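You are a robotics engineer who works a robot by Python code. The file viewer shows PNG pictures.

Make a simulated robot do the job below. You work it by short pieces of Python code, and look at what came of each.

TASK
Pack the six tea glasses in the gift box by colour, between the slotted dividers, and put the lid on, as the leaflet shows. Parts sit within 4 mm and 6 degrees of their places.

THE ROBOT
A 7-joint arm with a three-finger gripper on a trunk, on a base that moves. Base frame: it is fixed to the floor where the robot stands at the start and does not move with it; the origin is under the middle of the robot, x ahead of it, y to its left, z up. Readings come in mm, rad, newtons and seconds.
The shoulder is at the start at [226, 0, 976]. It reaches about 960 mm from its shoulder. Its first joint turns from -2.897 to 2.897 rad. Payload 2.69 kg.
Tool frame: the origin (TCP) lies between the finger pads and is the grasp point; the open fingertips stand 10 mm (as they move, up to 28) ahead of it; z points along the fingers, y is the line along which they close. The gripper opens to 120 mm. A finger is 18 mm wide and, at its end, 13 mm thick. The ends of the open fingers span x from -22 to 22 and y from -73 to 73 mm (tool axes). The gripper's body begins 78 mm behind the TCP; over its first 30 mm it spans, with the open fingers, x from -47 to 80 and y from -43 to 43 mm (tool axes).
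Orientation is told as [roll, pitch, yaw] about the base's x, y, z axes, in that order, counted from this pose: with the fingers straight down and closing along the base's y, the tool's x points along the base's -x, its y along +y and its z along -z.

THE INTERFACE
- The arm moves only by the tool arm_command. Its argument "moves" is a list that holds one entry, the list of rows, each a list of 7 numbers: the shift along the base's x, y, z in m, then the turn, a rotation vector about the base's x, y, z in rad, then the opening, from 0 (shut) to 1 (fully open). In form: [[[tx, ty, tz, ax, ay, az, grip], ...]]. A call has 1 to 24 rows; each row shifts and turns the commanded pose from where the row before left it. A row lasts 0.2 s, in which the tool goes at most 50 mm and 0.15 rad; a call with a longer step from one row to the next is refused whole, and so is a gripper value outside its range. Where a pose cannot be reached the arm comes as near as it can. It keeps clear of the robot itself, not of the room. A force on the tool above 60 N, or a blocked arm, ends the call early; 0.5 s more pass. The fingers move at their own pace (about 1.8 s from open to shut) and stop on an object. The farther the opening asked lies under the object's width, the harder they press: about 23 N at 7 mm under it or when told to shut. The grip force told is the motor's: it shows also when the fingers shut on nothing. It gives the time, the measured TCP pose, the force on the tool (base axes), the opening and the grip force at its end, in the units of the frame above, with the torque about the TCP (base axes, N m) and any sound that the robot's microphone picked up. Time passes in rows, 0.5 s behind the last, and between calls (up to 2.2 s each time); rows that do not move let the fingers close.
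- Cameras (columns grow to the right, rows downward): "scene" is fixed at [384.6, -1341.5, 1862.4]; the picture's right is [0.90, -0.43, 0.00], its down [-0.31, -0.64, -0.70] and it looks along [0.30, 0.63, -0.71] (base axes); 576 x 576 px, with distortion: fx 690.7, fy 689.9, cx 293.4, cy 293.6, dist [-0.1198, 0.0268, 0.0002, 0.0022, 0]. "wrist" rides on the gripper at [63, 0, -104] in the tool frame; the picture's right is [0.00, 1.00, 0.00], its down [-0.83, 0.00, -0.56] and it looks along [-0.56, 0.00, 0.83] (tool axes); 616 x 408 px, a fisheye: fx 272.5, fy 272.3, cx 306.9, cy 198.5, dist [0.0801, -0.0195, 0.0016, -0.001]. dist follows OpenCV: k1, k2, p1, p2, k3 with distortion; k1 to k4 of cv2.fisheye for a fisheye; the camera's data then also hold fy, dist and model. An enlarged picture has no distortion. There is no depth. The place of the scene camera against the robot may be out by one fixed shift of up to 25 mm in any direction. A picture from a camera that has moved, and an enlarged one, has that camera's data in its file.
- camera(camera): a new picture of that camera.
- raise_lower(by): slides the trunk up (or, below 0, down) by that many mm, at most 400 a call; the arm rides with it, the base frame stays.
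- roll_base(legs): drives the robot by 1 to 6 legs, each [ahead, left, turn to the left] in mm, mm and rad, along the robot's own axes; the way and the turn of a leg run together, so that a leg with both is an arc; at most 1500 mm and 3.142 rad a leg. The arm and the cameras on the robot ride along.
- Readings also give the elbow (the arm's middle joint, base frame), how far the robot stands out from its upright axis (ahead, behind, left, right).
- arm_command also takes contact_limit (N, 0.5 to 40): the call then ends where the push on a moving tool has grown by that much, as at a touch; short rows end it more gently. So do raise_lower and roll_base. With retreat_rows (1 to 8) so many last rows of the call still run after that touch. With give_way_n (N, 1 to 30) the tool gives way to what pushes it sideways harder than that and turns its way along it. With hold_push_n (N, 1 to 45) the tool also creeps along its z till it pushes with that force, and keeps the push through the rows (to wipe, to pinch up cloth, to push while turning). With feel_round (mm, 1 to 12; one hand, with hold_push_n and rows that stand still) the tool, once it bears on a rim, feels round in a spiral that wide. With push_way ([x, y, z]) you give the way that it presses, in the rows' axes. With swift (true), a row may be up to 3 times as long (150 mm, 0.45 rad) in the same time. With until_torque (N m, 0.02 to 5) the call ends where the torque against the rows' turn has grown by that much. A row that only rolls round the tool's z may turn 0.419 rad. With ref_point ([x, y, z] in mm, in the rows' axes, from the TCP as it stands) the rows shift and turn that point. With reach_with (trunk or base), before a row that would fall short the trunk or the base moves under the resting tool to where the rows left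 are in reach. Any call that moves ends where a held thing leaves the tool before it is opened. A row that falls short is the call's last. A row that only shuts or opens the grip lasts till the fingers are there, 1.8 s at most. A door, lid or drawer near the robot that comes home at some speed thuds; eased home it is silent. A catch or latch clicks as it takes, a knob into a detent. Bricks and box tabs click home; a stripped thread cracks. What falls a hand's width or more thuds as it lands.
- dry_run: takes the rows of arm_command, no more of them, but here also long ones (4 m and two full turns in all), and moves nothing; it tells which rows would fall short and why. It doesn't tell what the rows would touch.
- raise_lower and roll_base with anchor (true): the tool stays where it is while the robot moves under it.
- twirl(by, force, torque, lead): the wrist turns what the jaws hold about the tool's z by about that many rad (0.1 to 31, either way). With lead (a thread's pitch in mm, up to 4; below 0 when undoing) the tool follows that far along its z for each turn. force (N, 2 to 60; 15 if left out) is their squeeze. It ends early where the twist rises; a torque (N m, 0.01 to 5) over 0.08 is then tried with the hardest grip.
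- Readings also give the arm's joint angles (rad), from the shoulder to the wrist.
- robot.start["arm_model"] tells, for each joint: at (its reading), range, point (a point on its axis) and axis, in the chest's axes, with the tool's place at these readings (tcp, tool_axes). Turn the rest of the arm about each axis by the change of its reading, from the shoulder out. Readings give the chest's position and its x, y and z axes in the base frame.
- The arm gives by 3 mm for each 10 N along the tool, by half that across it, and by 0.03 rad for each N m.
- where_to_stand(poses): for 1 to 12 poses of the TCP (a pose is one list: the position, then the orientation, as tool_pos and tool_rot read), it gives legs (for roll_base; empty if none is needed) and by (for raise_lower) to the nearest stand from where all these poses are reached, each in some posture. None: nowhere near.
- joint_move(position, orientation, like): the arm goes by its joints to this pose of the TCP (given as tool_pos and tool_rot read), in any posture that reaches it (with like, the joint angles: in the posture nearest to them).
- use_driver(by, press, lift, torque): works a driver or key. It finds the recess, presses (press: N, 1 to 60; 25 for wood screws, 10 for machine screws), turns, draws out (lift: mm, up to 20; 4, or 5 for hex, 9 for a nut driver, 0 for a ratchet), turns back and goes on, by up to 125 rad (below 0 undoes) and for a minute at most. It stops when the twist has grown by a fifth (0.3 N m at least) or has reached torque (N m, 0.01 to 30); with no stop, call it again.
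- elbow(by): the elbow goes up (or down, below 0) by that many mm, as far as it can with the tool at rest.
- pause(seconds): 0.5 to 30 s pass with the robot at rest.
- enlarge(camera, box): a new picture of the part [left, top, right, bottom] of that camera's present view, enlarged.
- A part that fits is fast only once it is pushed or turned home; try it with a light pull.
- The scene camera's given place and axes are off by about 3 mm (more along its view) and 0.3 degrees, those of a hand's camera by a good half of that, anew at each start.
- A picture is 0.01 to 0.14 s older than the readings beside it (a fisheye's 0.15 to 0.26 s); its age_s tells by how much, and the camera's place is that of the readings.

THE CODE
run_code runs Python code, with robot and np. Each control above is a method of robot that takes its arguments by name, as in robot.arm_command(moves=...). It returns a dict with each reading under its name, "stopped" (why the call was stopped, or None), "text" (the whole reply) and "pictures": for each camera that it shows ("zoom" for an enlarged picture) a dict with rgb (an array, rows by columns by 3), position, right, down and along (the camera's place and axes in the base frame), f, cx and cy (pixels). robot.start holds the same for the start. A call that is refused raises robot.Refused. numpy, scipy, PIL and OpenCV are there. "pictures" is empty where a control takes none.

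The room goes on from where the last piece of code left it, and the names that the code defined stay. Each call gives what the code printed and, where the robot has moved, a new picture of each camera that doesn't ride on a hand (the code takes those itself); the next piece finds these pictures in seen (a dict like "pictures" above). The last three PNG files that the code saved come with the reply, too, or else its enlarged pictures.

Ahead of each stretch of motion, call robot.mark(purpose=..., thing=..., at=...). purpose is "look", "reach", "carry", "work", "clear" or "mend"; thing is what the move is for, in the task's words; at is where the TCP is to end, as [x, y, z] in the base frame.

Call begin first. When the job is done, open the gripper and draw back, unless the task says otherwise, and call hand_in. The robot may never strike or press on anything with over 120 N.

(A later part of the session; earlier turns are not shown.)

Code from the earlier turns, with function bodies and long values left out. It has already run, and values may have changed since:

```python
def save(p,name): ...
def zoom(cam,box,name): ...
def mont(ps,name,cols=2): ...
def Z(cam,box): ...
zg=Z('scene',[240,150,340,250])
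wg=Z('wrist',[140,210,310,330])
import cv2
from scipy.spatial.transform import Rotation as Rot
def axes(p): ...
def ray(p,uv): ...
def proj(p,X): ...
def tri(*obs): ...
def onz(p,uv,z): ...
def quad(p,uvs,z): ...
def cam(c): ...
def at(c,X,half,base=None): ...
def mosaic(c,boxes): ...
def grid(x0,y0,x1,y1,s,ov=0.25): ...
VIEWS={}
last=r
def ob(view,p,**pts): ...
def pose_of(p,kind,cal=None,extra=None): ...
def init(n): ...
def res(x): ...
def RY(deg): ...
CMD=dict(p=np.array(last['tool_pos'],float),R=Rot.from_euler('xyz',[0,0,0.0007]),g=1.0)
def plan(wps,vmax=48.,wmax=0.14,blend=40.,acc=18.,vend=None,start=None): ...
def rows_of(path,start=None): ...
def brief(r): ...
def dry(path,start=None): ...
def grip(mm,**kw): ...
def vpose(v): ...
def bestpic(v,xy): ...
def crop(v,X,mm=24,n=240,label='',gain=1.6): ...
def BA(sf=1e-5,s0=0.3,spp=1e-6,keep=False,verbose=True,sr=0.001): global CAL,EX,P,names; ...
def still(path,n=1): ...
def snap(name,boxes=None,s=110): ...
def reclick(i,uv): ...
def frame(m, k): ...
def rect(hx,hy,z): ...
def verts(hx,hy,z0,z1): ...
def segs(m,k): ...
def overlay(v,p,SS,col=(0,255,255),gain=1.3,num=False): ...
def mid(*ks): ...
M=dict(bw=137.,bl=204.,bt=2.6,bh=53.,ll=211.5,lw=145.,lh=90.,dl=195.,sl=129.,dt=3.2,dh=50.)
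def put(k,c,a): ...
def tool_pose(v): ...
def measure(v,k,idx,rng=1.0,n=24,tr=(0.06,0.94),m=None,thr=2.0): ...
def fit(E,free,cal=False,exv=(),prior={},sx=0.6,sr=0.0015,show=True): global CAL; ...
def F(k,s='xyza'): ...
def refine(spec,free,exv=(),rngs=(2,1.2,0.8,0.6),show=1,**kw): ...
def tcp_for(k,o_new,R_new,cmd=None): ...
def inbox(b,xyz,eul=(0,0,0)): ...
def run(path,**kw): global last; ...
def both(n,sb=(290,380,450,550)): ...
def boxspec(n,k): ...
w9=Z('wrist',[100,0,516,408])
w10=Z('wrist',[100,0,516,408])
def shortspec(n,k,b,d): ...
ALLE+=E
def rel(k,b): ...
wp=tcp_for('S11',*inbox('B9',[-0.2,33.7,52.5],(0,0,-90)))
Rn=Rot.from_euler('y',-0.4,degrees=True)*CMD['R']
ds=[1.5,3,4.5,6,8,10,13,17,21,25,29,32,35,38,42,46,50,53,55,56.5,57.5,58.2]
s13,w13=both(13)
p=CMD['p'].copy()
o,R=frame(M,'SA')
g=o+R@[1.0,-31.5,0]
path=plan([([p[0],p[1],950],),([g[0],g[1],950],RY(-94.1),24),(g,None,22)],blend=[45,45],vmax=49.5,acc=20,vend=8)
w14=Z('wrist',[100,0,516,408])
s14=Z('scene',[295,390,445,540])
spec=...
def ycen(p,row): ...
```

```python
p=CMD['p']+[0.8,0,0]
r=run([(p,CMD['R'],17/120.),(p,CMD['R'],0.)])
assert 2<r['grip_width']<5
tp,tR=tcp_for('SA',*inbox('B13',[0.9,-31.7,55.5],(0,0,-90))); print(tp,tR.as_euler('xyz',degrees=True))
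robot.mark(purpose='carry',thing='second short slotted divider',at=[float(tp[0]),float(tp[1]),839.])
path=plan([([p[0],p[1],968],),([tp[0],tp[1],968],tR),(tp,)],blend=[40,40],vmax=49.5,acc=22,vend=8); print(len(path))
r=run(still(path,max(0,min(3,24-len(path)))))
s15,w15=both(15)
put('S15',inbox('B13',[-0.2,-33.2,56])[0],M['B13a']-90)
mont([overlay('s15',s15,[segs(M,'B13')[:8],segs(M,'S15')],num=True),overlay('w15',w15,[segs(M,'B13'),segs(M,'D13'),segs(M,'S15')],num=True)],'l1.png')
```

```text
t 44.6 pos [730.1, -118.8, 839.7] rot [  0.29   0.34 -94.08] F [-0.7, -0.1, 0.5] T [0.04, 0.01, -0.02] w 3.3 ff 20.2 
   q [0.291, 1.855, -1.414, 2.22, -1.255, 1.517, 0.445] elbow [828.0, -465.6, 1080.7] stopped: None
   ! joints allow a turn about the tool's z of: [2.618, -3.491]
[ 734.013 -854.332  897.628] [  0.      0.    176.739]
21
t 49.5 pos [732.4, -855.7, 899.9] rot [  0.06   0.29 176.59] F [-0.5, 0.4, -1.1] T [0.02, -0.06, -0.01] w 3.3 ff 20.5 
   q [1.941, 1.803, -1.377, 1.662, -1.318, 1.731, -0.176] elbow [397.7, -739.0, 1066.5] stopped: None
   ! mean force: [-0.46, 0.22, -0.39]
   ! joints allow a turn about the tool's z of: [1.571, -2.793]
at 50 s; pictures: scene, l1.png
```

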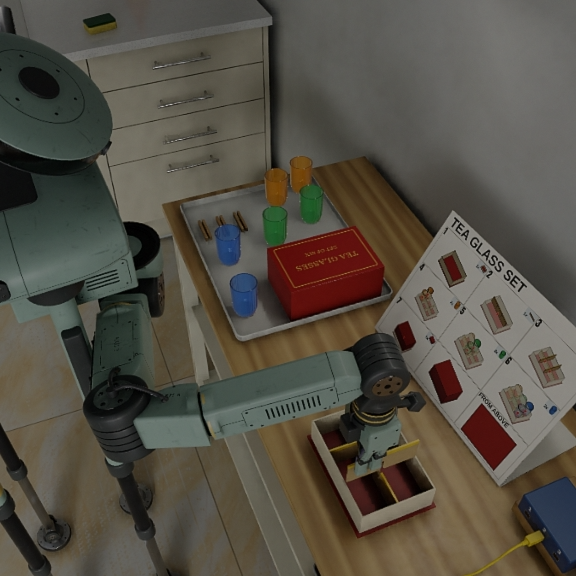

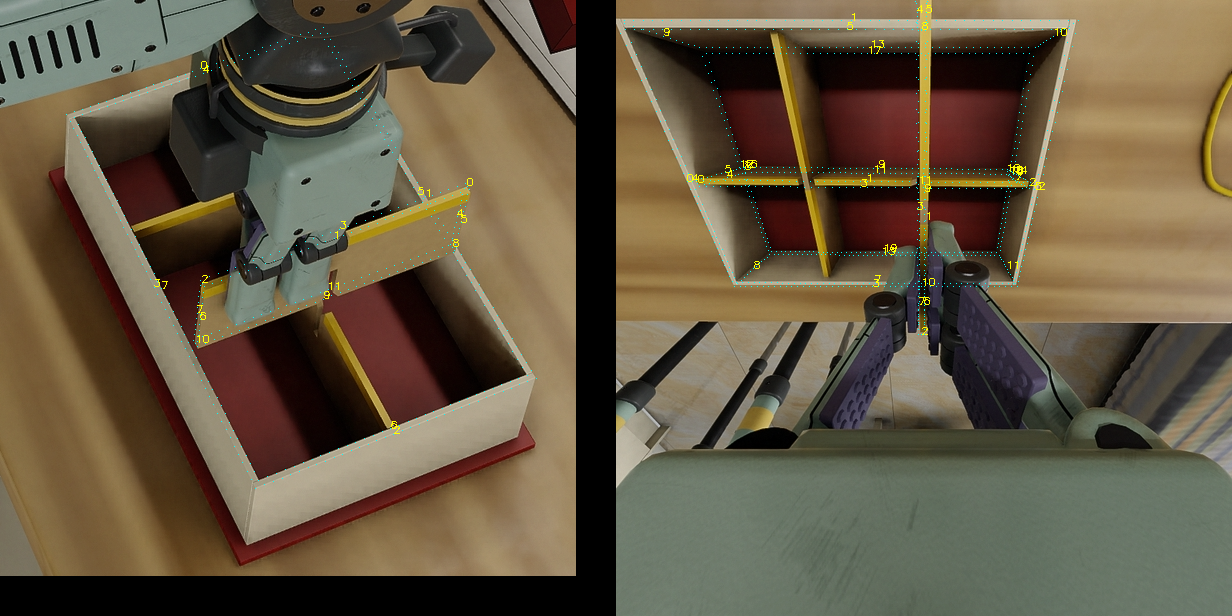

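```python
spec=shortspec(15,'S15','B13','D13'); spec[2]=('w15','B13',[0,1,2,(3,.56,.97),4,5,6,(7,.56,.97),16,18])
spec+=[('s14','D13',[(0,.3,.7),(1,.02,.28),(1,.38,.6),(1,.7,.95),(4,.03,.1),(11,.2,.6)])]
E=refine(spec,F('S15','xyzarp')+F('D13','xya'),['w15'],rngs=(1.5,1.3,1.,.8,.6),show=2); ALLE+=E
rel('S15','B13');rel('D13','B13')
z=at('scene',frame(M,'S15')[0]-[0,0,25],46)
mont([overlay('s15',z,[segs(M,'B13')[:8],segs(M,'S15')])],'l1.png',1)
```

```text
cost 19.6 425
S15x=763.92±0.10  S15y=-857.40±0.06  S15z=892.79±0.10  S15a=-93.36±0.04  S15r=0.13±0.13  S15p=0.61±0.10  D13x=766.56±0.03  D13y=-821.81±0.05  D13a=-3.72±0.03
s15S15.0:0.03(12) s15S15.3:-0.02(24) s15S15.5:0.09(11) s15S15.7:-0.10(12) s15S15.9:0.01(24) w15S15.1:-0.05(21) w15S15.2:0.01(12) w15S15.3:-0.04(24) w15B13.0:-0.04(12) w15B13.1:0.04(12) w15B13.2:-0.05(12) w15B13.3:-0.07(12) w15B13.4:0.05(12) w15B13.5:-0.03(12) w15B13.6:0.05(12) w15B13.7:0.05(12) w15B13.16:-0.04(10) w15B13.18:0.01(11) w15D13.0:0.01(12) w15D13.2:-0.02(12) w15D13.1:-0.02(36) w15D13.3:0.00(36) s14D13.0:-0.03(12) s14D13.1:0.08(36) s14D13.4:0.10(12) s14D13.11:0.14(12)
w15 [ 0.289  1.017 -0.372  0.402 -1.532 -0.663]
S15 in B13 top [ -0.5  -34.81  55.67] bottom [ -0.39 -34.28   5.45] rot [  0.13   0.61 -90.01]
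D13 in B13 top [ 0.05  0.87 -3.33] bottom [  0.05   0.87 -53.55] rot [ 0.    0.   -0.37]
at 50 s; pictures: l1.png
```

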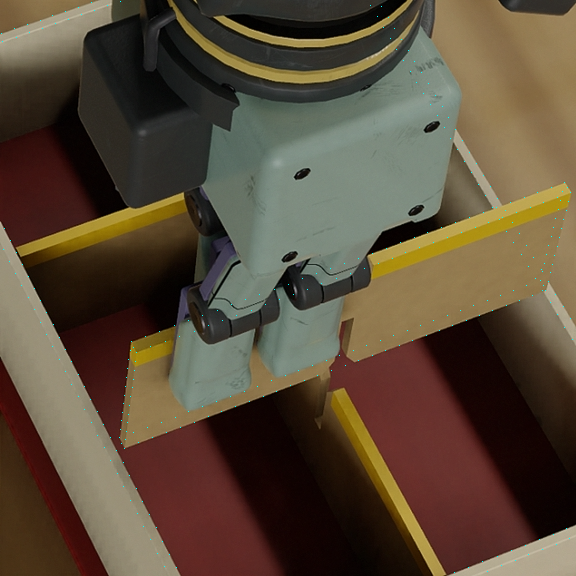

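```python
tp,tR=tcp_for('S15',*inbox('B13',[-0.25,-33.5,55.67],(0,0,-90.1)))
p=CMD['p'].copy(); dl=tp-p; dl[2]=0
ds=[1.5,3,4.5,6,7.5,9.5,12,15,19,23,27,31,34,37,40,44,48,52,55,57,58.3,59.3,60]
path=[(p+dl*min(1,d/3)+[0,0,-d],tR,0.) for d in ds]
r=run(still(path,1),contact_limit=3.5)
s16,w16=both(16)
put('S16',inbox('B13',[-0.2,-33.2,-3.3])[0],M['B13a']-90)
mont([overlay('s16',s16,[segs(M,'B13')[:8],segs(M,'S16'),segs(M,'D13')]),overlay('w16',w16,[segs(M,'B13'),segs(M,'D13'),segs(M,'S16')])],'l1.png')
# glasses: fit rims from the earlier pictures
def circ(c,r,n=48):
    t=np.linspace(0,2*np.pi,n+1); X=np.c_[c[0]+r*np.cos(t),c[1]+r*np.sin(t),np.full(n+1,c[2])]; return np.stack([X[:-1],X[1:]],1)
def onzc(v,p,uv,z):
    o,R=vpose(v); d=R.T@[(uv[0]-p['cx'])/p['f'],(uv[1]-p['cy'])/p['f'],1]; return o+d*(z-o[2])/d[2]
def tric(*obs):
    A=np.zeros((3,3));b=np.zeros(3)
    for v,p,uv in obs:
        o,R=vpose(v); d=R.T@[(uv[0]-p['cx'])/p['f'],(uv[1]-p['cy'])/p['f'],1];d/=np.linalg.norm(d);Q=np.eye(3)-np.outer(d,d);A+=Q;b+=Q@o
    return np.linalg.solve(A,b)
GL=dict(G1=tric(('s0',zg,(201,368)),('w0',wg,(186,271))),G2=tric(('s0',zg,(411,241)),('w0',wg,(297,393))),O1=tric(('s0',zg,(209,144)),('w0',wg,(442,345))),O2=tric(('s0',zg,(351,73)),('w0',wg,(488,421))))
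zbl=Z('scene',[210,210,300,330]); gz=np.mean([g[2] for g in GL.values()])
GL['B1']=onzc('s0',zbl,(157,108),gz);GL['B2']=onzc('s0',zbl,(233,349),gz); print(GL)
zt=Z('scene',[200,145,380,325])
mont([overlay('s0',zg,[circ(c,29) for c in GL.values()]),overlay('s0',zbl,[circ(c,29) for c in GL.values()])],'l2.png')
```

```text
t 54.5 pos [733.3, -853.0, 840.4] rot [  0.46   0.23 176.53] F [-0.3, 0.7, 2.3] T [0.02, -0.06, 0.0] w 3.3 ff 20.4 
   q [1.953, 1.731, -1.457, 1.73, -1.4, 1.649, -0.15] elbow [389.8, -744.2, 1036.6] stopped: None
   ! joints allow a turn about the tool's z of: [2.967, -2.793]
{'G1': array([ 871.344, -189.291,  865.428]), 'G2': array([ 985.818, -149.867,  865.47 ]), 'O1': array([937.513, -51.517, 865.429]), 'O2': array([1016.448,  -29.481,  865.444]), 'B1': array([ 749.109, -204.478,  865.443]), 'B2': array([ 719.361, -368.42 ,  865.443])}
at 55 s; pictures: scene, l1.png, l2.png
```

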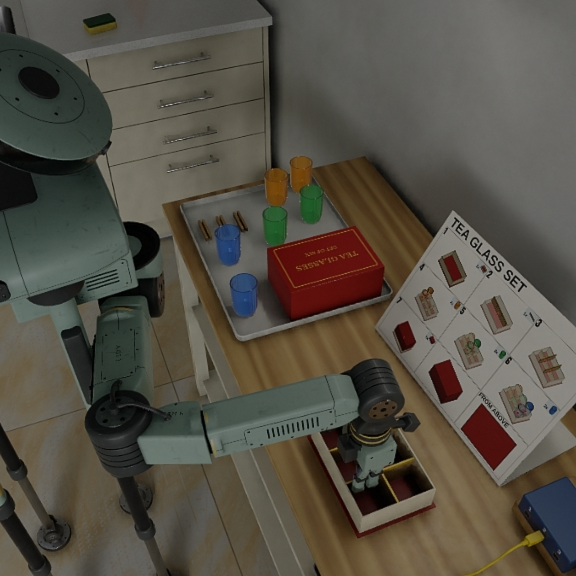

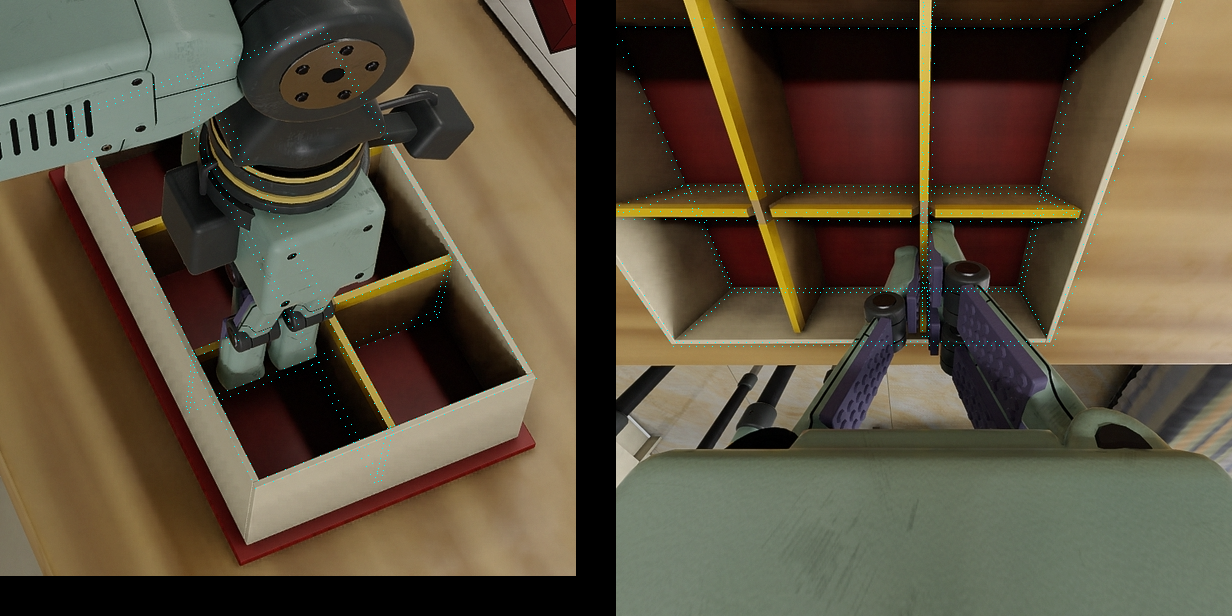

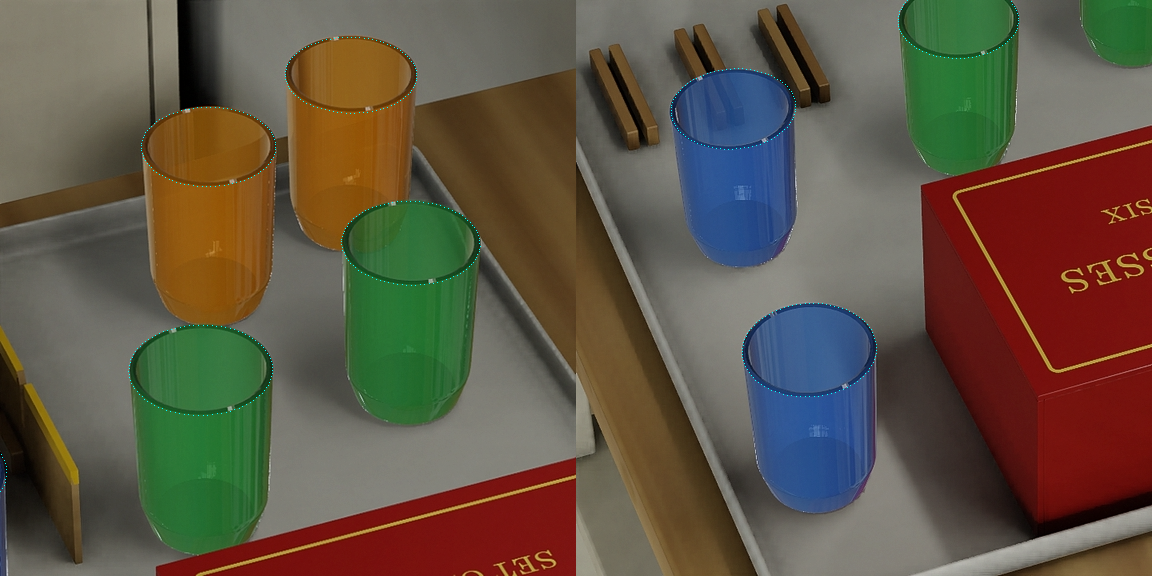

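```python
GY=-138.35
def fl(p): return [round(float(a),1) for a in p]
def reach_glass(name,thing,ztr=945,off=(1.0,0.8)):
    g=GL[name].copy(); g[:2]+=off; g[2]=868; p=CMD['p'].copy()
    robot.mark(purpose='reach',thing=thing,at=fl(g))
    path=plan([([p[0],p[1],ztr],),([g[0],g[1],ztr],RY(GY),80),(g,None,78)],blend=[35,35],vmax=49.5,acc=20,vend=8); print(len(path))
    return run(still(path,max(0,min(2,24-len(path)))))
robot.mark(purpose='clear',thing='second short slotted divider',at=fl(CMD['p']))
grip(24)
r=reach_glass('O1','first orange tea glass')
W=snap('w17'); w17=Z('wrist',[140,40,476,376]); VIEWS['w17']['z'].append(w17)
S=snap('s17',grid(290,380,450,550,96)); s17=Z('scene',[295,390,445,540])
def fitgrid(v,n,prev):
    for k,q in zip(('B','D','SL','SR'),prev): put(f'{k}{n}',frame(M,q)[0],M[q+'a'])
    spec=[(v,f'B{n}',[0,1,2,4,5,6,7,8,10,14,15]),(v,f'D{n}',[(0,.3,.7),(1,.02,.28),(1,.38,.6),(1,.7,.95),(4,.03,.1)])]+[(v,f'{k}{n}',[(0,.3,.7),(3,.1,.42),(3,.6,.95),(9,.1,.4)]) for k in('SL','SR')]
    refine(spec,sum([F(f'{k}{n}','xya') for k in ('B','D','SL','SR')],[]),rngs=(1.2,.8,.6),show=1)
    for k in ('D','SL','SR'): rel(f'{k}{n}',f'B{n}')
fitgrid('s17',17,('B13','D13','S13','S16'))
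o,R=tool_pose('w17')
mont([overlay('s17',s17,[segs(M,'B17')[:8]]+[segs(M,k)[:4] for k in('D17','SL17','SR17')]),overlay('w17',w17,[circ(GL['O1'],28.7)])],'l1.png')
```

```text
t 55.3 pos [733.9, -852.6, 838.7] rot [  0.46   0.23 176.53] F [0.8, 0.0, 0.2] T [0.0, 0.02, 0.0] w 24.0 ff 0.0 
   q [1.955, 1.731, -1.459, 1.731, -1.401, 1.648, -0.148] elbow [389.6, -745.1, 1036.0] stopped: None
   ! mean force: [-0.11, 0.1, 0.89]
   ! joints allow a turn about the tool's z of: [2.967, -2.793]
23
t 60.3 pos [936.1, -50.6, 868.9] rot [  -0.11    0.11 -138.43] F [-0.2, -0.8, 0.3] T [0.0, 0.0, 0.0] w 79.2 ff 0.0 
   q [0.093, 1.871, -1.573, 1.468, -1.272, 1.597, 0.654] elbow [835.3, -395.7, 1081.5] stopped: None
   ! joints allow a turn about the tool's z of: [2.443, -3.665]
cost 11.2 281
B17x=766.52±0.04  B17y=-822.65±0.04  B17a=-3.34±0.04  D17x=766.80±0.05  D17y=-821.99±0.10  D17a=-3.50±0.05  SL17x=768.24±0.10  SL17y=-788.25±0.07  SL17a=-93.45±0.11  SR17x=765.58±0.09  SR17y=-855.75±0.06  SR17a=-93.25±0.09
D17 in B17 top [ 0.24  0.67 -3.33] bottom [  0.24   0.67 -53.55] rot [ 0.    0.   -0.16]
SL17 in B17 top [-0.29 34.44 -3.3 ] bottom [ -0.29  34.44 -53.52] rot [  0.     0.   -90.11]
SR17 in B17 top [  0.99 -33.1   -3.3 ] bottom [  0.99 -33.1  -53.52] rot [  0.     0.   -89.91]
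at 60 s; pictures: scene, l1.png
```

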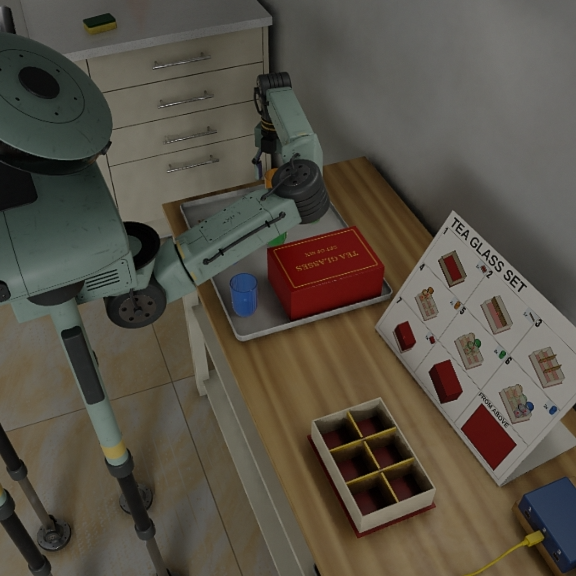

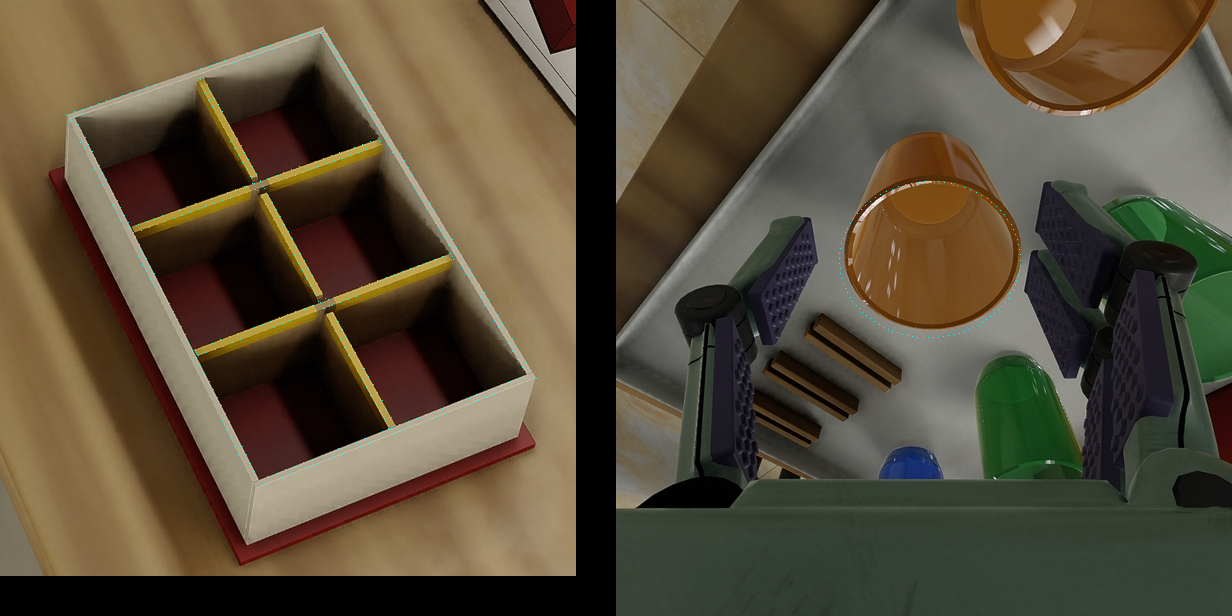

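```python
_segs=segs
def segs(m,k):
    if k[0]=='G':
        o,R=frame(m,k); return circ([0,0,0],m['gr']/np.cos(np.pi/36),36)@R.T+o
    return _segs(m,k)
M['gr']=28.7
for k,c in GL.items(): put('G'+k,c,0)
def gmeas(v,k,rng,idx=range(36)): return [e[:4]+(e[4]*2,e[5]) for e in measure(v,k,idx,rng=rng,n=1,tr=(.5,.5),thr=1.5)]
sp=[('s0',k) for k in GL]+[('w0',k) for k in ('G1','G2','O1','O2','B2')]+[('w1','B1'),('w1','G1')]
for rng in (1.,.7):
    E=sum([gmeas(v,'G'+k,rng) for v,k in sp],[]); fit(E,['gr']+sum([F('G'+k,'xyz') for k in GL],[]),show=rng<1)
for k in GL: GL[k]=frame(M,'G'+k)[0]
CAMT=np.array([63.3,-0.1,-104.2]); CAMR=axes(dict(right=[0.004,1,-0.0017],along=[-0.557,0.0037,0.8305],down=np.cross([-0.557,0.0037,0.8305],[0.004,1,-0.0017])))
def tool_from_cam(v):
    b=VIEWS[v]['base']; Rt=axes(b).T@CAMR; return np.array(b['position'])-Rt@CAMT,Rt
def glass_in_tool(v,guess,show=True):
    o,Rt=tool_from_cam(v); best=None
    oc,Rc=vpose(v); p=VIEWS[v]['z'][-1]; im=cv2.GaussianBlur(np.asarray(p['rgb']).astype(np.float32),(0,0),1.0)
    t=np.linspace(0,2*np.pi,72,endpoint=False); U=np.c_[np.cos(t),np.sin(t),0*t]
    def samp(c,r):
        q=(c+r*U-oc)@Rc.T; uv=np.clip(np.round(q[:,:2]/q[:,2:]*p['f']+[p['cx'],p['cy']]).astype(int),0,615); return im[uv[:,1],uv[:,0]]
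    for dx in np.arange(-5,5.1,.7):
      for dy in np.arange(-5,5.1,.7):
        for dz in np.arange(-4,8.1,1.5):
            c=o+Rt@(np.array(guess)+[dx,dy,dz]); m=samp(c,M['gr']-1.1); s=np.minimum(np.linalg.norm(samp(c,M['gr']+.8)-m,axis=1),40).sum()+np.clip((samp(c,M['gr']-3)-m).sum(1),-20,30).sum()
            if best is None or s>best[0]: best=(s,c)
    put('Gt',best[1],0)
    for rng in (1.,.7,.5): fit(gmeas(v,'Gt',rng),F('Gt','xyz'),show=0)
    c=frame(M,'Gt')[0]; q=Rt.T@(c-o)
    if show: print('glass',c.round(1),'in tool',q.round(1),'tool',o.round(1))
    return q,c,o,Rt
q,c,o,Rt=glass_in_tool('w17',[0,0,4])
mont([overlay('w17',w17,[segs(M,'Gt')])],'l1.png',1)
```

```text
cost 89.5 428
gr=28.91±0.01  GG1x=871.65±0.04  GG1y=-189.11±0.04  GG1z=865.49±0.05  GG2x=986.21±0.09  GG2y=-149.77±0.08  GG2z=865.42±0.06  GO1x=938.03±0.09  GO1y=-51.14±0.08  GO1z=865.19±0.07  GO2x=1017.25±0.09  GO2y=-28.39±0.08  GO2z=865.19±0.07  GB1x=748.65±0.03  GB1y=-203.71±0.07  GB1z=864.99±0.11  GB2x=719.49±0.06  GB2y=-368.11±0.06  GB2z=865.31±0.05
glass [938.3 -52.3 861. ] in tool [0.3 2.5 6.6] tool [936.4 -50.6 867.6]
at 60 s; pictures: l1.png
```

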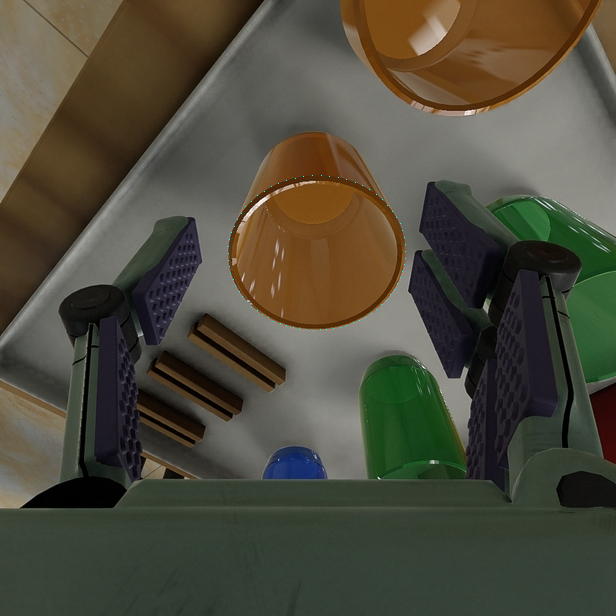

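```python
def close_glass(d,n):
    p=CMD['p']+[d[0],d[1],0]
    r=run([(p,CMD['R'],68/120.),(p,CMD['R'],51/120.),(p,CMD['R'],51/120.)])
    assert 53<r['grip_width']<60 and r['finger_force']>8
    return wpic(n)
def wpic(n):
    snap(f'w{n}',grid(160,20,456,316,130)); w=Z('wrist',[140,0,476,336]); VIEWS[f'w{n}']['z'].append(w); return w
w18=close_glass((1.5,-1.2),18)
q,c,o,Rt=glass_in_tool('w18',[0,0,3]); print(CMD['p'])
CELL={'O1':(-33.5,67.6),'O2':(33.8,67.6),'G1':(-33.5,0.7),'G2':(33.8,0.7),'B1':(-33.5,-66.9),'B2':(33.8,-66.9)}
def carry_glass(name,thing,B,off=(1.2,1.2)):
    t=inbox(B,[*CELL[name],0])[0]; t[:2]+=off; p=CMD['p'].copy()
    robot.mark(purpose='carry',thing=thing,at=fl([t[0],t[1],868]))
    path=plan([([p[0],p[1],1002],),([t[0],t[1],1002],),([t[0],t[1],928],)],blend=[40,35],vmax=49.5,acc=20,vend=8); print(len(path))
    return run(still(path,max(0,min(3,24-len(path)))))
r=carry_glass('O1','first orange tea glass','B17')
w19=wpic(19); q,c,o,Rt=glass_in_tool('w19',[0,0,3])
S=snap('s19',grid(290,360,450,550,96)); s19=Z('scene',[280,360,460,540])
o,R=frame(M,'B17'); print(R.T@(c-o))
mont([overlay('s19',s19,[segs(M,'B17')[:8],segs(M,'Gt')]),overlay('w19',w19,[segs(M,'B17')[:8],segs(M,'Gt')]+[segs(M,k)[:4] for k in('D17','SL17','SR17')])],'l1.png')
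```

```text
t 61.6 pos [938.3, -52.8, 869.2] rot [  -0.11    0.23 -138.54] F [-0.2, -1.0, 0.6] T [-0.01, 0.01, -0.03] w 56.0 ff 12.9 
   q [0.094, 1.869, -1.573, 1.464, -1.272, 1.597, 0.649] elbow [835.9, -397.0, 1080.8] stopped: None
   ! mean force: [-0.23, 0.23, -0.01]
   ! joints allow a turn about the tool's z of: [2.443, -3.665]
glass [938.5 -53.  865.4] in tool [-0.1  0.1  3.2] tool [938.5 -52.9 868.6]
[940.013 -51.917 868.   ]
22
t 66.5 pos [737.3, -753.0, 930.4] rot [  -0.17    0.23 -138.37] F [0.6, 0.4, -0.6] T [0.01, -0.02, 0.02] w 56.0 ff 13.2 
   q [1.97, 1.833, -1.244, 1.92, -1.201, 1.772, -0.695] elbow [383.1, -731.9, 1079.8] stopped: None
   ! mean force: [0.21, -0.51, -1.82]
   ! joints allow a turn about the tool's z of: [0.698, -2.269]
glass [ 736.6 -752.8  925.6] in tool [-0.   0.1  3.3] tool [ 736.5 -752.7  929. ]
[-33.966  67.961  88.535]
at 67 s; pictures: scene, l1.png
```

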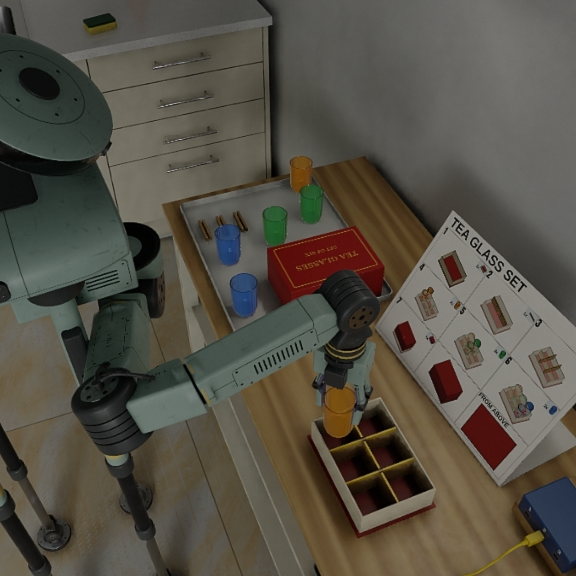

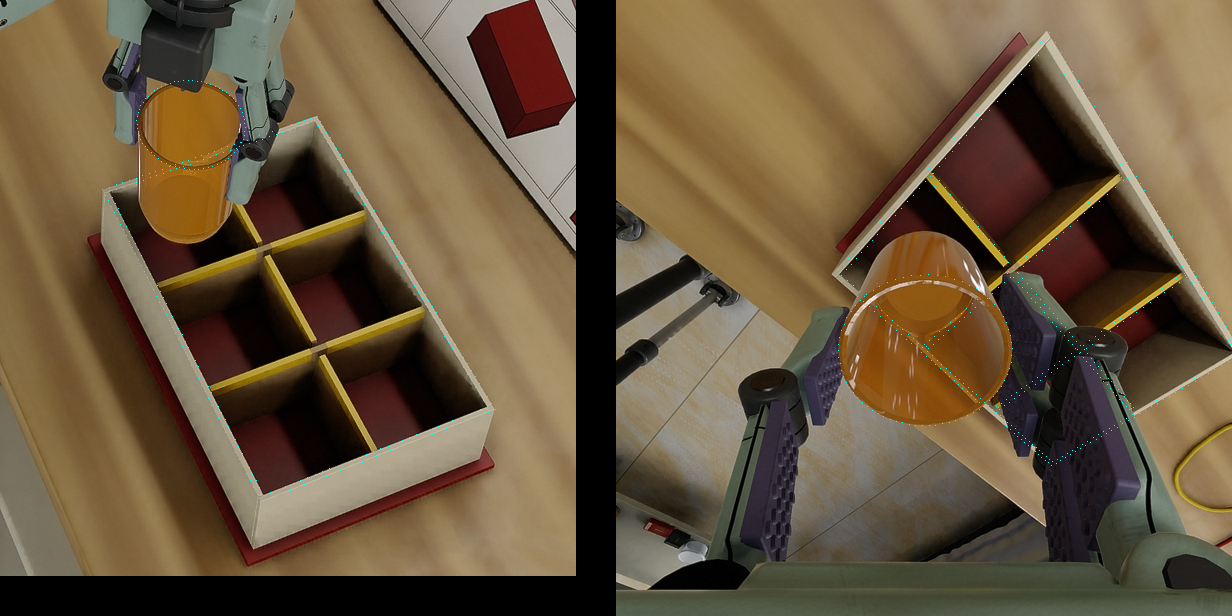

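```python
def lower_glass(d=(0,0)):
    p=CMD['p'].copy(); ds=[5,10,15,20,25,30,35,40,45,50,54,57,59,60,60.6]
    path=[(p+[d[0]*min(1,k/10),d[1]*min(1,k/10),-k],CMD['R'],CMD['g']) for k in ds]
    r=run(still(path,1),contact_limit=4)
    assert r['tool_pos'][2]<872, 'not down'
    return r
r=lower_glass((0,-1))
s20=at('scene',[737,-753,860],48); w20=wpic(20)
mont([s20,w20],'l1.png')
```

```text
t 69.9 pos [737.1, -753.0, 869.8] rot [  -0.17    0.23 -138.37] F [-0.4, -0.2, 1.8] T [-0.02, 0.0, 0.03] w 56.0 ff 13.2 
   q [1.983, 1.758, -1.344, 1.995, -1.302, 1.693, -0.675] elbow [380.9, -739.8, 1050.0] stopped: None
   ! joints allow a turn about the tool's z of: [1.571, -2.269]
at 70 s; pictures: scene, l1.png
```

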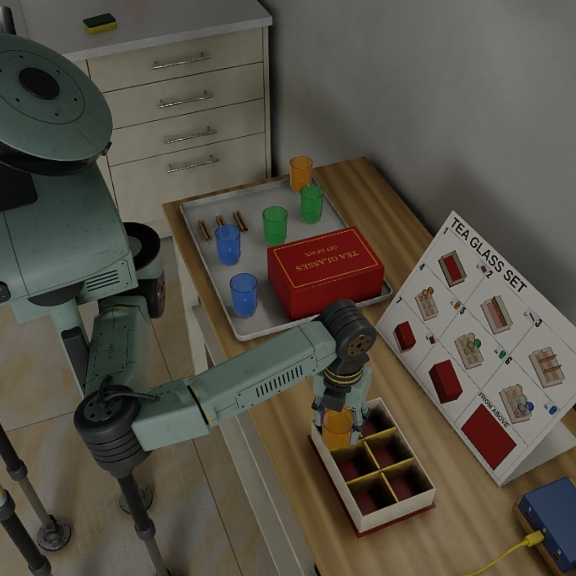

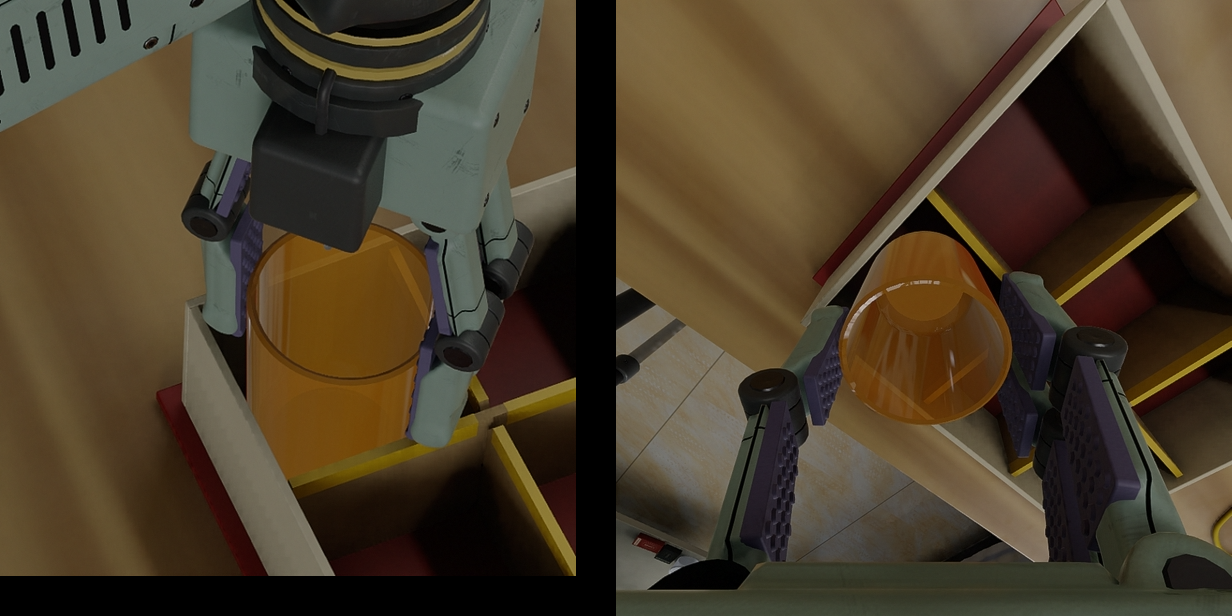

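```python
def reach_glass(name,thing,ztr=935,off=(2.0,-0.5)):
    g=GL[name].copy(); g[:2]+=off; g[2]=868; p=CMD['p'].copy()
    robot.mark(purpose='reach',thing=thing,at=fl(g))
    path=plan([([p[0],p[1],ztr],),([g[0],g[1],ztr],RY(GY),80),(g,None,78)],blend=[28,28],vmax=49.5,acc=20,vend=8); print(len(path))
    return run(still(path,max(0,min(2,24-len(path)))))
def letgo(thing):
    robot.mark(purpose='clear',thing=thing,at=fl(CMD['p'])); grip(72)
g=GL['O2']; p=CMD['p']
r=dry(plan([([p[0],p[1],935],),([g[0],g[1],935],),([g[0],g[1],868],),([g[0],g[1],1002],),([804,-757,1002],)],blend=5))
assert 'every row' in r['text']
letgo('first orange tea glass')
r=reach_glass('O2','second orange tea glass')
w=wpic(21); q,c,o,Rt=glass_in_tool('w21',[0,0,4])
mont([overlay('w21',w,[segs(M,'Gt')]),Z('scene',[295,390,445,540])],'l1.png')
```

```text
24 every row is in reach
t 70.7 pos [737.8, -753.1, 867.5] rot [  -0.17    0.23 -138.37] F [-0.4, 0.3, 0.0] T [0.01, 0.01, 0.0] w 71.6 ff 0.0 
   q [1.983, 1.756, -1.346, 1.997, -1.304, 1.691, -0.675] elbow [380.8, -735.9, 1051.1] stopped: None
   ! mean force: [-0.03, -0.24, 0.42]
   ! joints allow a turn about the tool's z of: [1.571, -2.269]
21
t 75.5 pos [1018.9, -29.1, 869.3] rot [   0.11    0.63 -138.54] F [-1.1, 0.3, -0.3] T [0.01, 0.01, 0.04] w 77.6 ff 0.2 
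   q [-0.075, 1.843, -1.646, 1.059, -1.302, 1.63, 0.408] elbow [834.4, -343.0, 1072.3] stopped: None
   ! mean force: [-0.02, 0.16, -0.57]
   ! joints allow a turn about the tool's z of: [2.618, -3.316]
glass [1016.3  -29.3  864.7] in tool [-1.1 -0.5  3.9] tool [1017.4  -29.   868.7]
at 75 s; pictures: scene, l1.png
```

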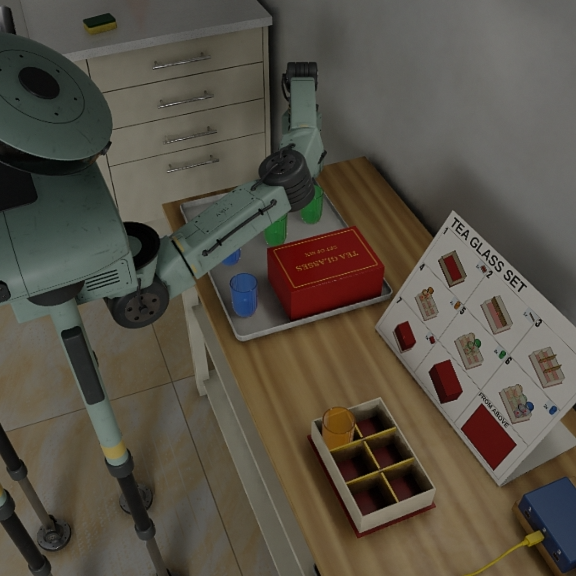

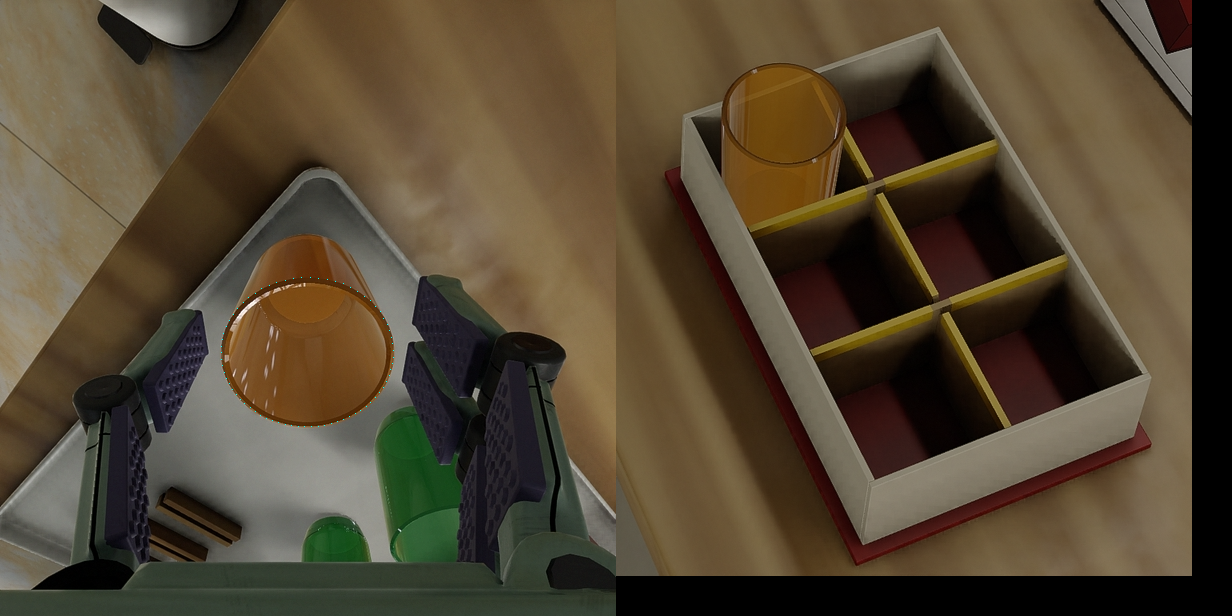

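```python
NV=[22]
def nv(): NV[0]+=1; return NV[0]
def pack(name,thing,c,o):
    d=(c-o)[:2]*0.8; assert np.linalg.norm(d)<4
    close_glass(d,nv())
    carry_glass(name,thing,'B17',off=(1.3,0.5))
    n=nv(); w=wpic(n); q,c,o,Rt=glass_in_tool(f'w{n}',[0,0,3])
    c2=np.array(last['tool_pos'])+Rt@q; c=(c+c2)/2
    e=(inbox('B17',[*CELL[name],0])[0]-c)[:2]; print('error',e)
    im=overlay(f'w{n}',w,[segs(M,'B17')[:8],segs(M,'Gt')]+[segs(M,k)[:4] for k in('D17','SL17','SR17')]); mont([im],'l1.png',1)
    assert np.linalg.norm(e)<3 and np.linalg.norm(q[:2])<1.5
    lower_glass(e+[-0.4,-0.4])
    mont([im,Z('scene',[280,370,460,550])],'l1.png')
pack('O2','second orange tea glass',c,o)
```

```text
t 77.1 pos [1015.8, -30.1, 870.0] rot [   0.11    0.63 -138.6 ] F [-0.5, -0.6, -0.1] T [-0.05, 0.02, 0.0] w 56.5 ff 13.8 
   q [-0.07, 1.845, -1.646, 1.07, -1.302, 1.628, 0.414] elbow [833.7, -340.7, 1068.3] stopped: None
   ! mean force: [-0.46, -0.25, 0.44]
   ! joints allow a turn about the tool's z of: [2.618, -3.316]
22
t 82.0 pos [804.7, -758.3, 929.4] rot [   0.17    0.29 -138.66] F [-0.7, -0.4, -1.3] T [0.0, 0.02, -0.01] w 56.0 ff 13.4 
   q [1.772, 1.819, -1.283, 1.766, -1.262, 1.791, -0.66] elbow [452.9, -750.0, 1073.1] stopped: None
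   ! mean force: [0.17, -0.52, -1.42]
   ! joints allow a turn about the tool's z of: [1.222, -2.269]
glass [ 804.6 -758.1  925.5] in tool [ 0.7 -0.3  3.5] tool [ 804.3 -758.8  929. ]
error [-0.611  0.737]
t 85.4 pos [803.0, -757.9, 869.4] rot [   0.11    0.46 -138.48] F [0.6, -0.3, -0.7] T [-0.01, -0.02, 0.0] w 56.0 ff 13.5 
   q [1.803, 1.801, -1.408, 1.843, -1.3, 1.655, -0.653] elbow [442.2, -748.8, 1062.6] stopped: None
   ! joints allow a turn about the tool's z of: [1.571, -2.269]
at 85 s; pictures: scene, l1.png
```

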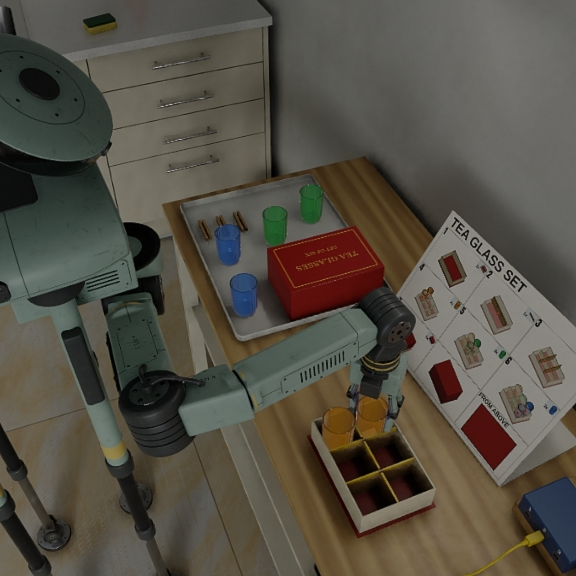

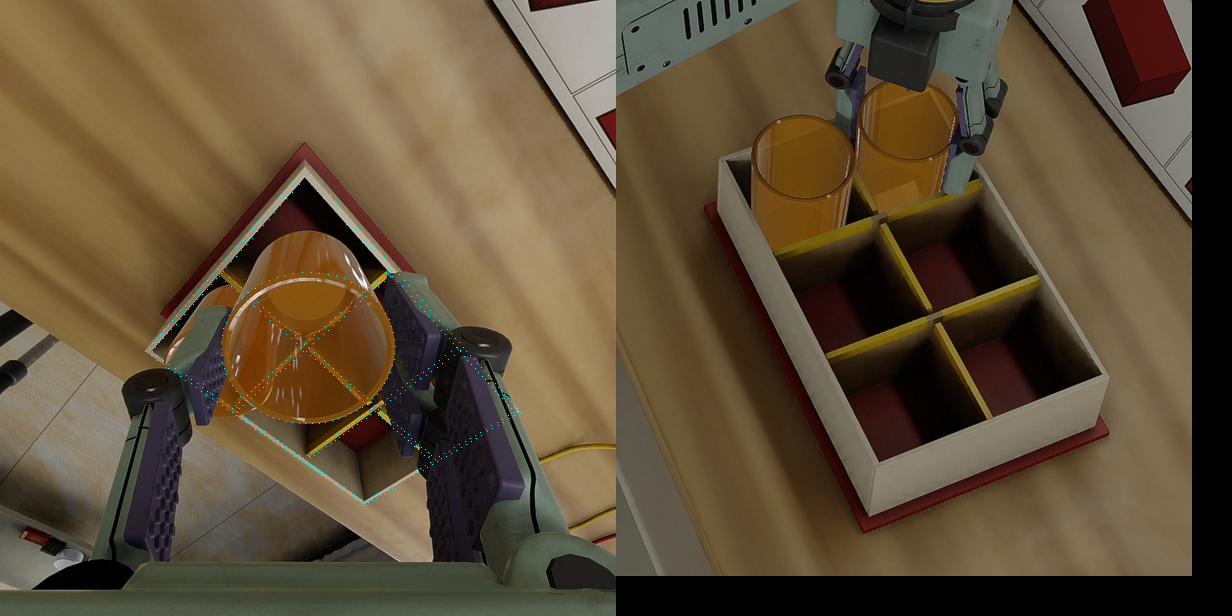

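```python
def lower_glass(d=(0,0)):
    p=CMD['p'].copy(); ds=[5,10,15,20,25,30,35,40,45,50,54,57,59,60.2,60.9]
    path=[(p+[d[0]*min(1,k/10),d[1]*min(1,k/10),-k],CMD['R'],CMD['g']) for k in ds]
    r=run(still(path,1),contact_limit=4)
    assert r['tool_pos'][2]<872, 'not down'
    return r
def cycle(prev,name,thing):
    letgo(prev); reach_glass(name,thing,off=(1.6,-0.5))
    n=nv(); w=wpic(n); q,c,o,Rt=glass_in_tool(f'w{n}',[0,0,4])
    mont([overlay(f'w{n}',w,[segs(M,'Gt')]),Z('scene',[295,390,445,540])],'l2.png')
    pack(name,thing,c,o)
cycle('second orange tea glass','G1','first green tea glass')
```

```text
t 86.2 pos [803.1, -757.4, 868.6] rot [   0.11    0.46 -138.48] F [-0.3, -0.1, -0.8] T [-0.02, 0.04, -0.01] w 71.6 ff 0.1 
   q [1.803, 1.799, -1.41, 1.845, -1.302, 1.655, -0.653] elbow [442.2, -748.8, 1062.6] stopped: None
   ! mean force: [-0.05, -0.29, 0.07]
   ! joints allow a turn about the tool's z of: [1.571, -2.269]
17
t 90.2 pos [870.9, -190.5, 869.8] rot [  -0.06    0.17 -138.31] F [0.2, -1.2, 0.6] T [0.02, 0.01, 0.0] w 77.5 ff 0.0 
   q [0.538, 1.904, -1.438, 1.979, -1.216, 1.553, 0.731] elbow [797.6, -543.8, 1098.2] stopped: None
   ! mean force: [0.28, 0.06, -0.55]
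   ! joints allow a turn about the tool's z of: [2.269, -3.84]
glass [ 871.1 -188.1  865.1] in tool [ 1.1 -1.   3.7] tool [ 870.9 -189.5  868.7]
t 91.5 pos [871.3, -189.6, 869.2] rot [  -0.06    0.17 -138.31] F [0.7, -0.2, 0.2] T [-0.02, -0.02, -0.01] w 56.1 ff 12.9 
   q [0.534, 1.904, -1.44, 1.976, -1.216, 1.553, 0.731] elbow [799.0, -545.6, 1099.3] stopped: None
   ! mean force: [0.11, 0.03, 0.04]
   ! joints allow a turn about the tool's z of: [2.269, -3.84]
20
t 96.2 pos [733.1, -822.3, 929.6] rot [  -0.06    0.17 -138.31] F [0.0, 0.0, -1.6] T [-0.04, -0.01, 0.01] w 56.1 ff 13.6 
   q [1.962, 1.869, -1.332, 1.73, -1.23, 1.745, -0.895] elbow [390.9, -729.9, 1087.4] stopped: None
   ! mean force: [0.53, -0.21, -1.46]
   ! joints allow a turn about the tool's z of: [0.524, -2.094]
glass [ 732.7 -820.6  924.6] in tool [0.3 0.1 3.9] tool [ 732.4 -820.8  928.5]
error [0.059 1.399]
t 99.6 pos [733.3, -820.6, 869.6] rot [  -0.06    0.17 -138.31] F [-0.3, -0.2, 3.4] T [-0.02, 0.0, -0.03] w 56.1 ff 13.3 
   q [1.977, 1.794, -1.412, 1.808, -1.312, 1.667, -0.869] elbow [382.2, -735.4, 1059.5] stopped: None
   ! joints allow a turn about the tool's z of: [1.571, -2.094]
at 100 s; pictures: scene, l2.png, l1.png
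```

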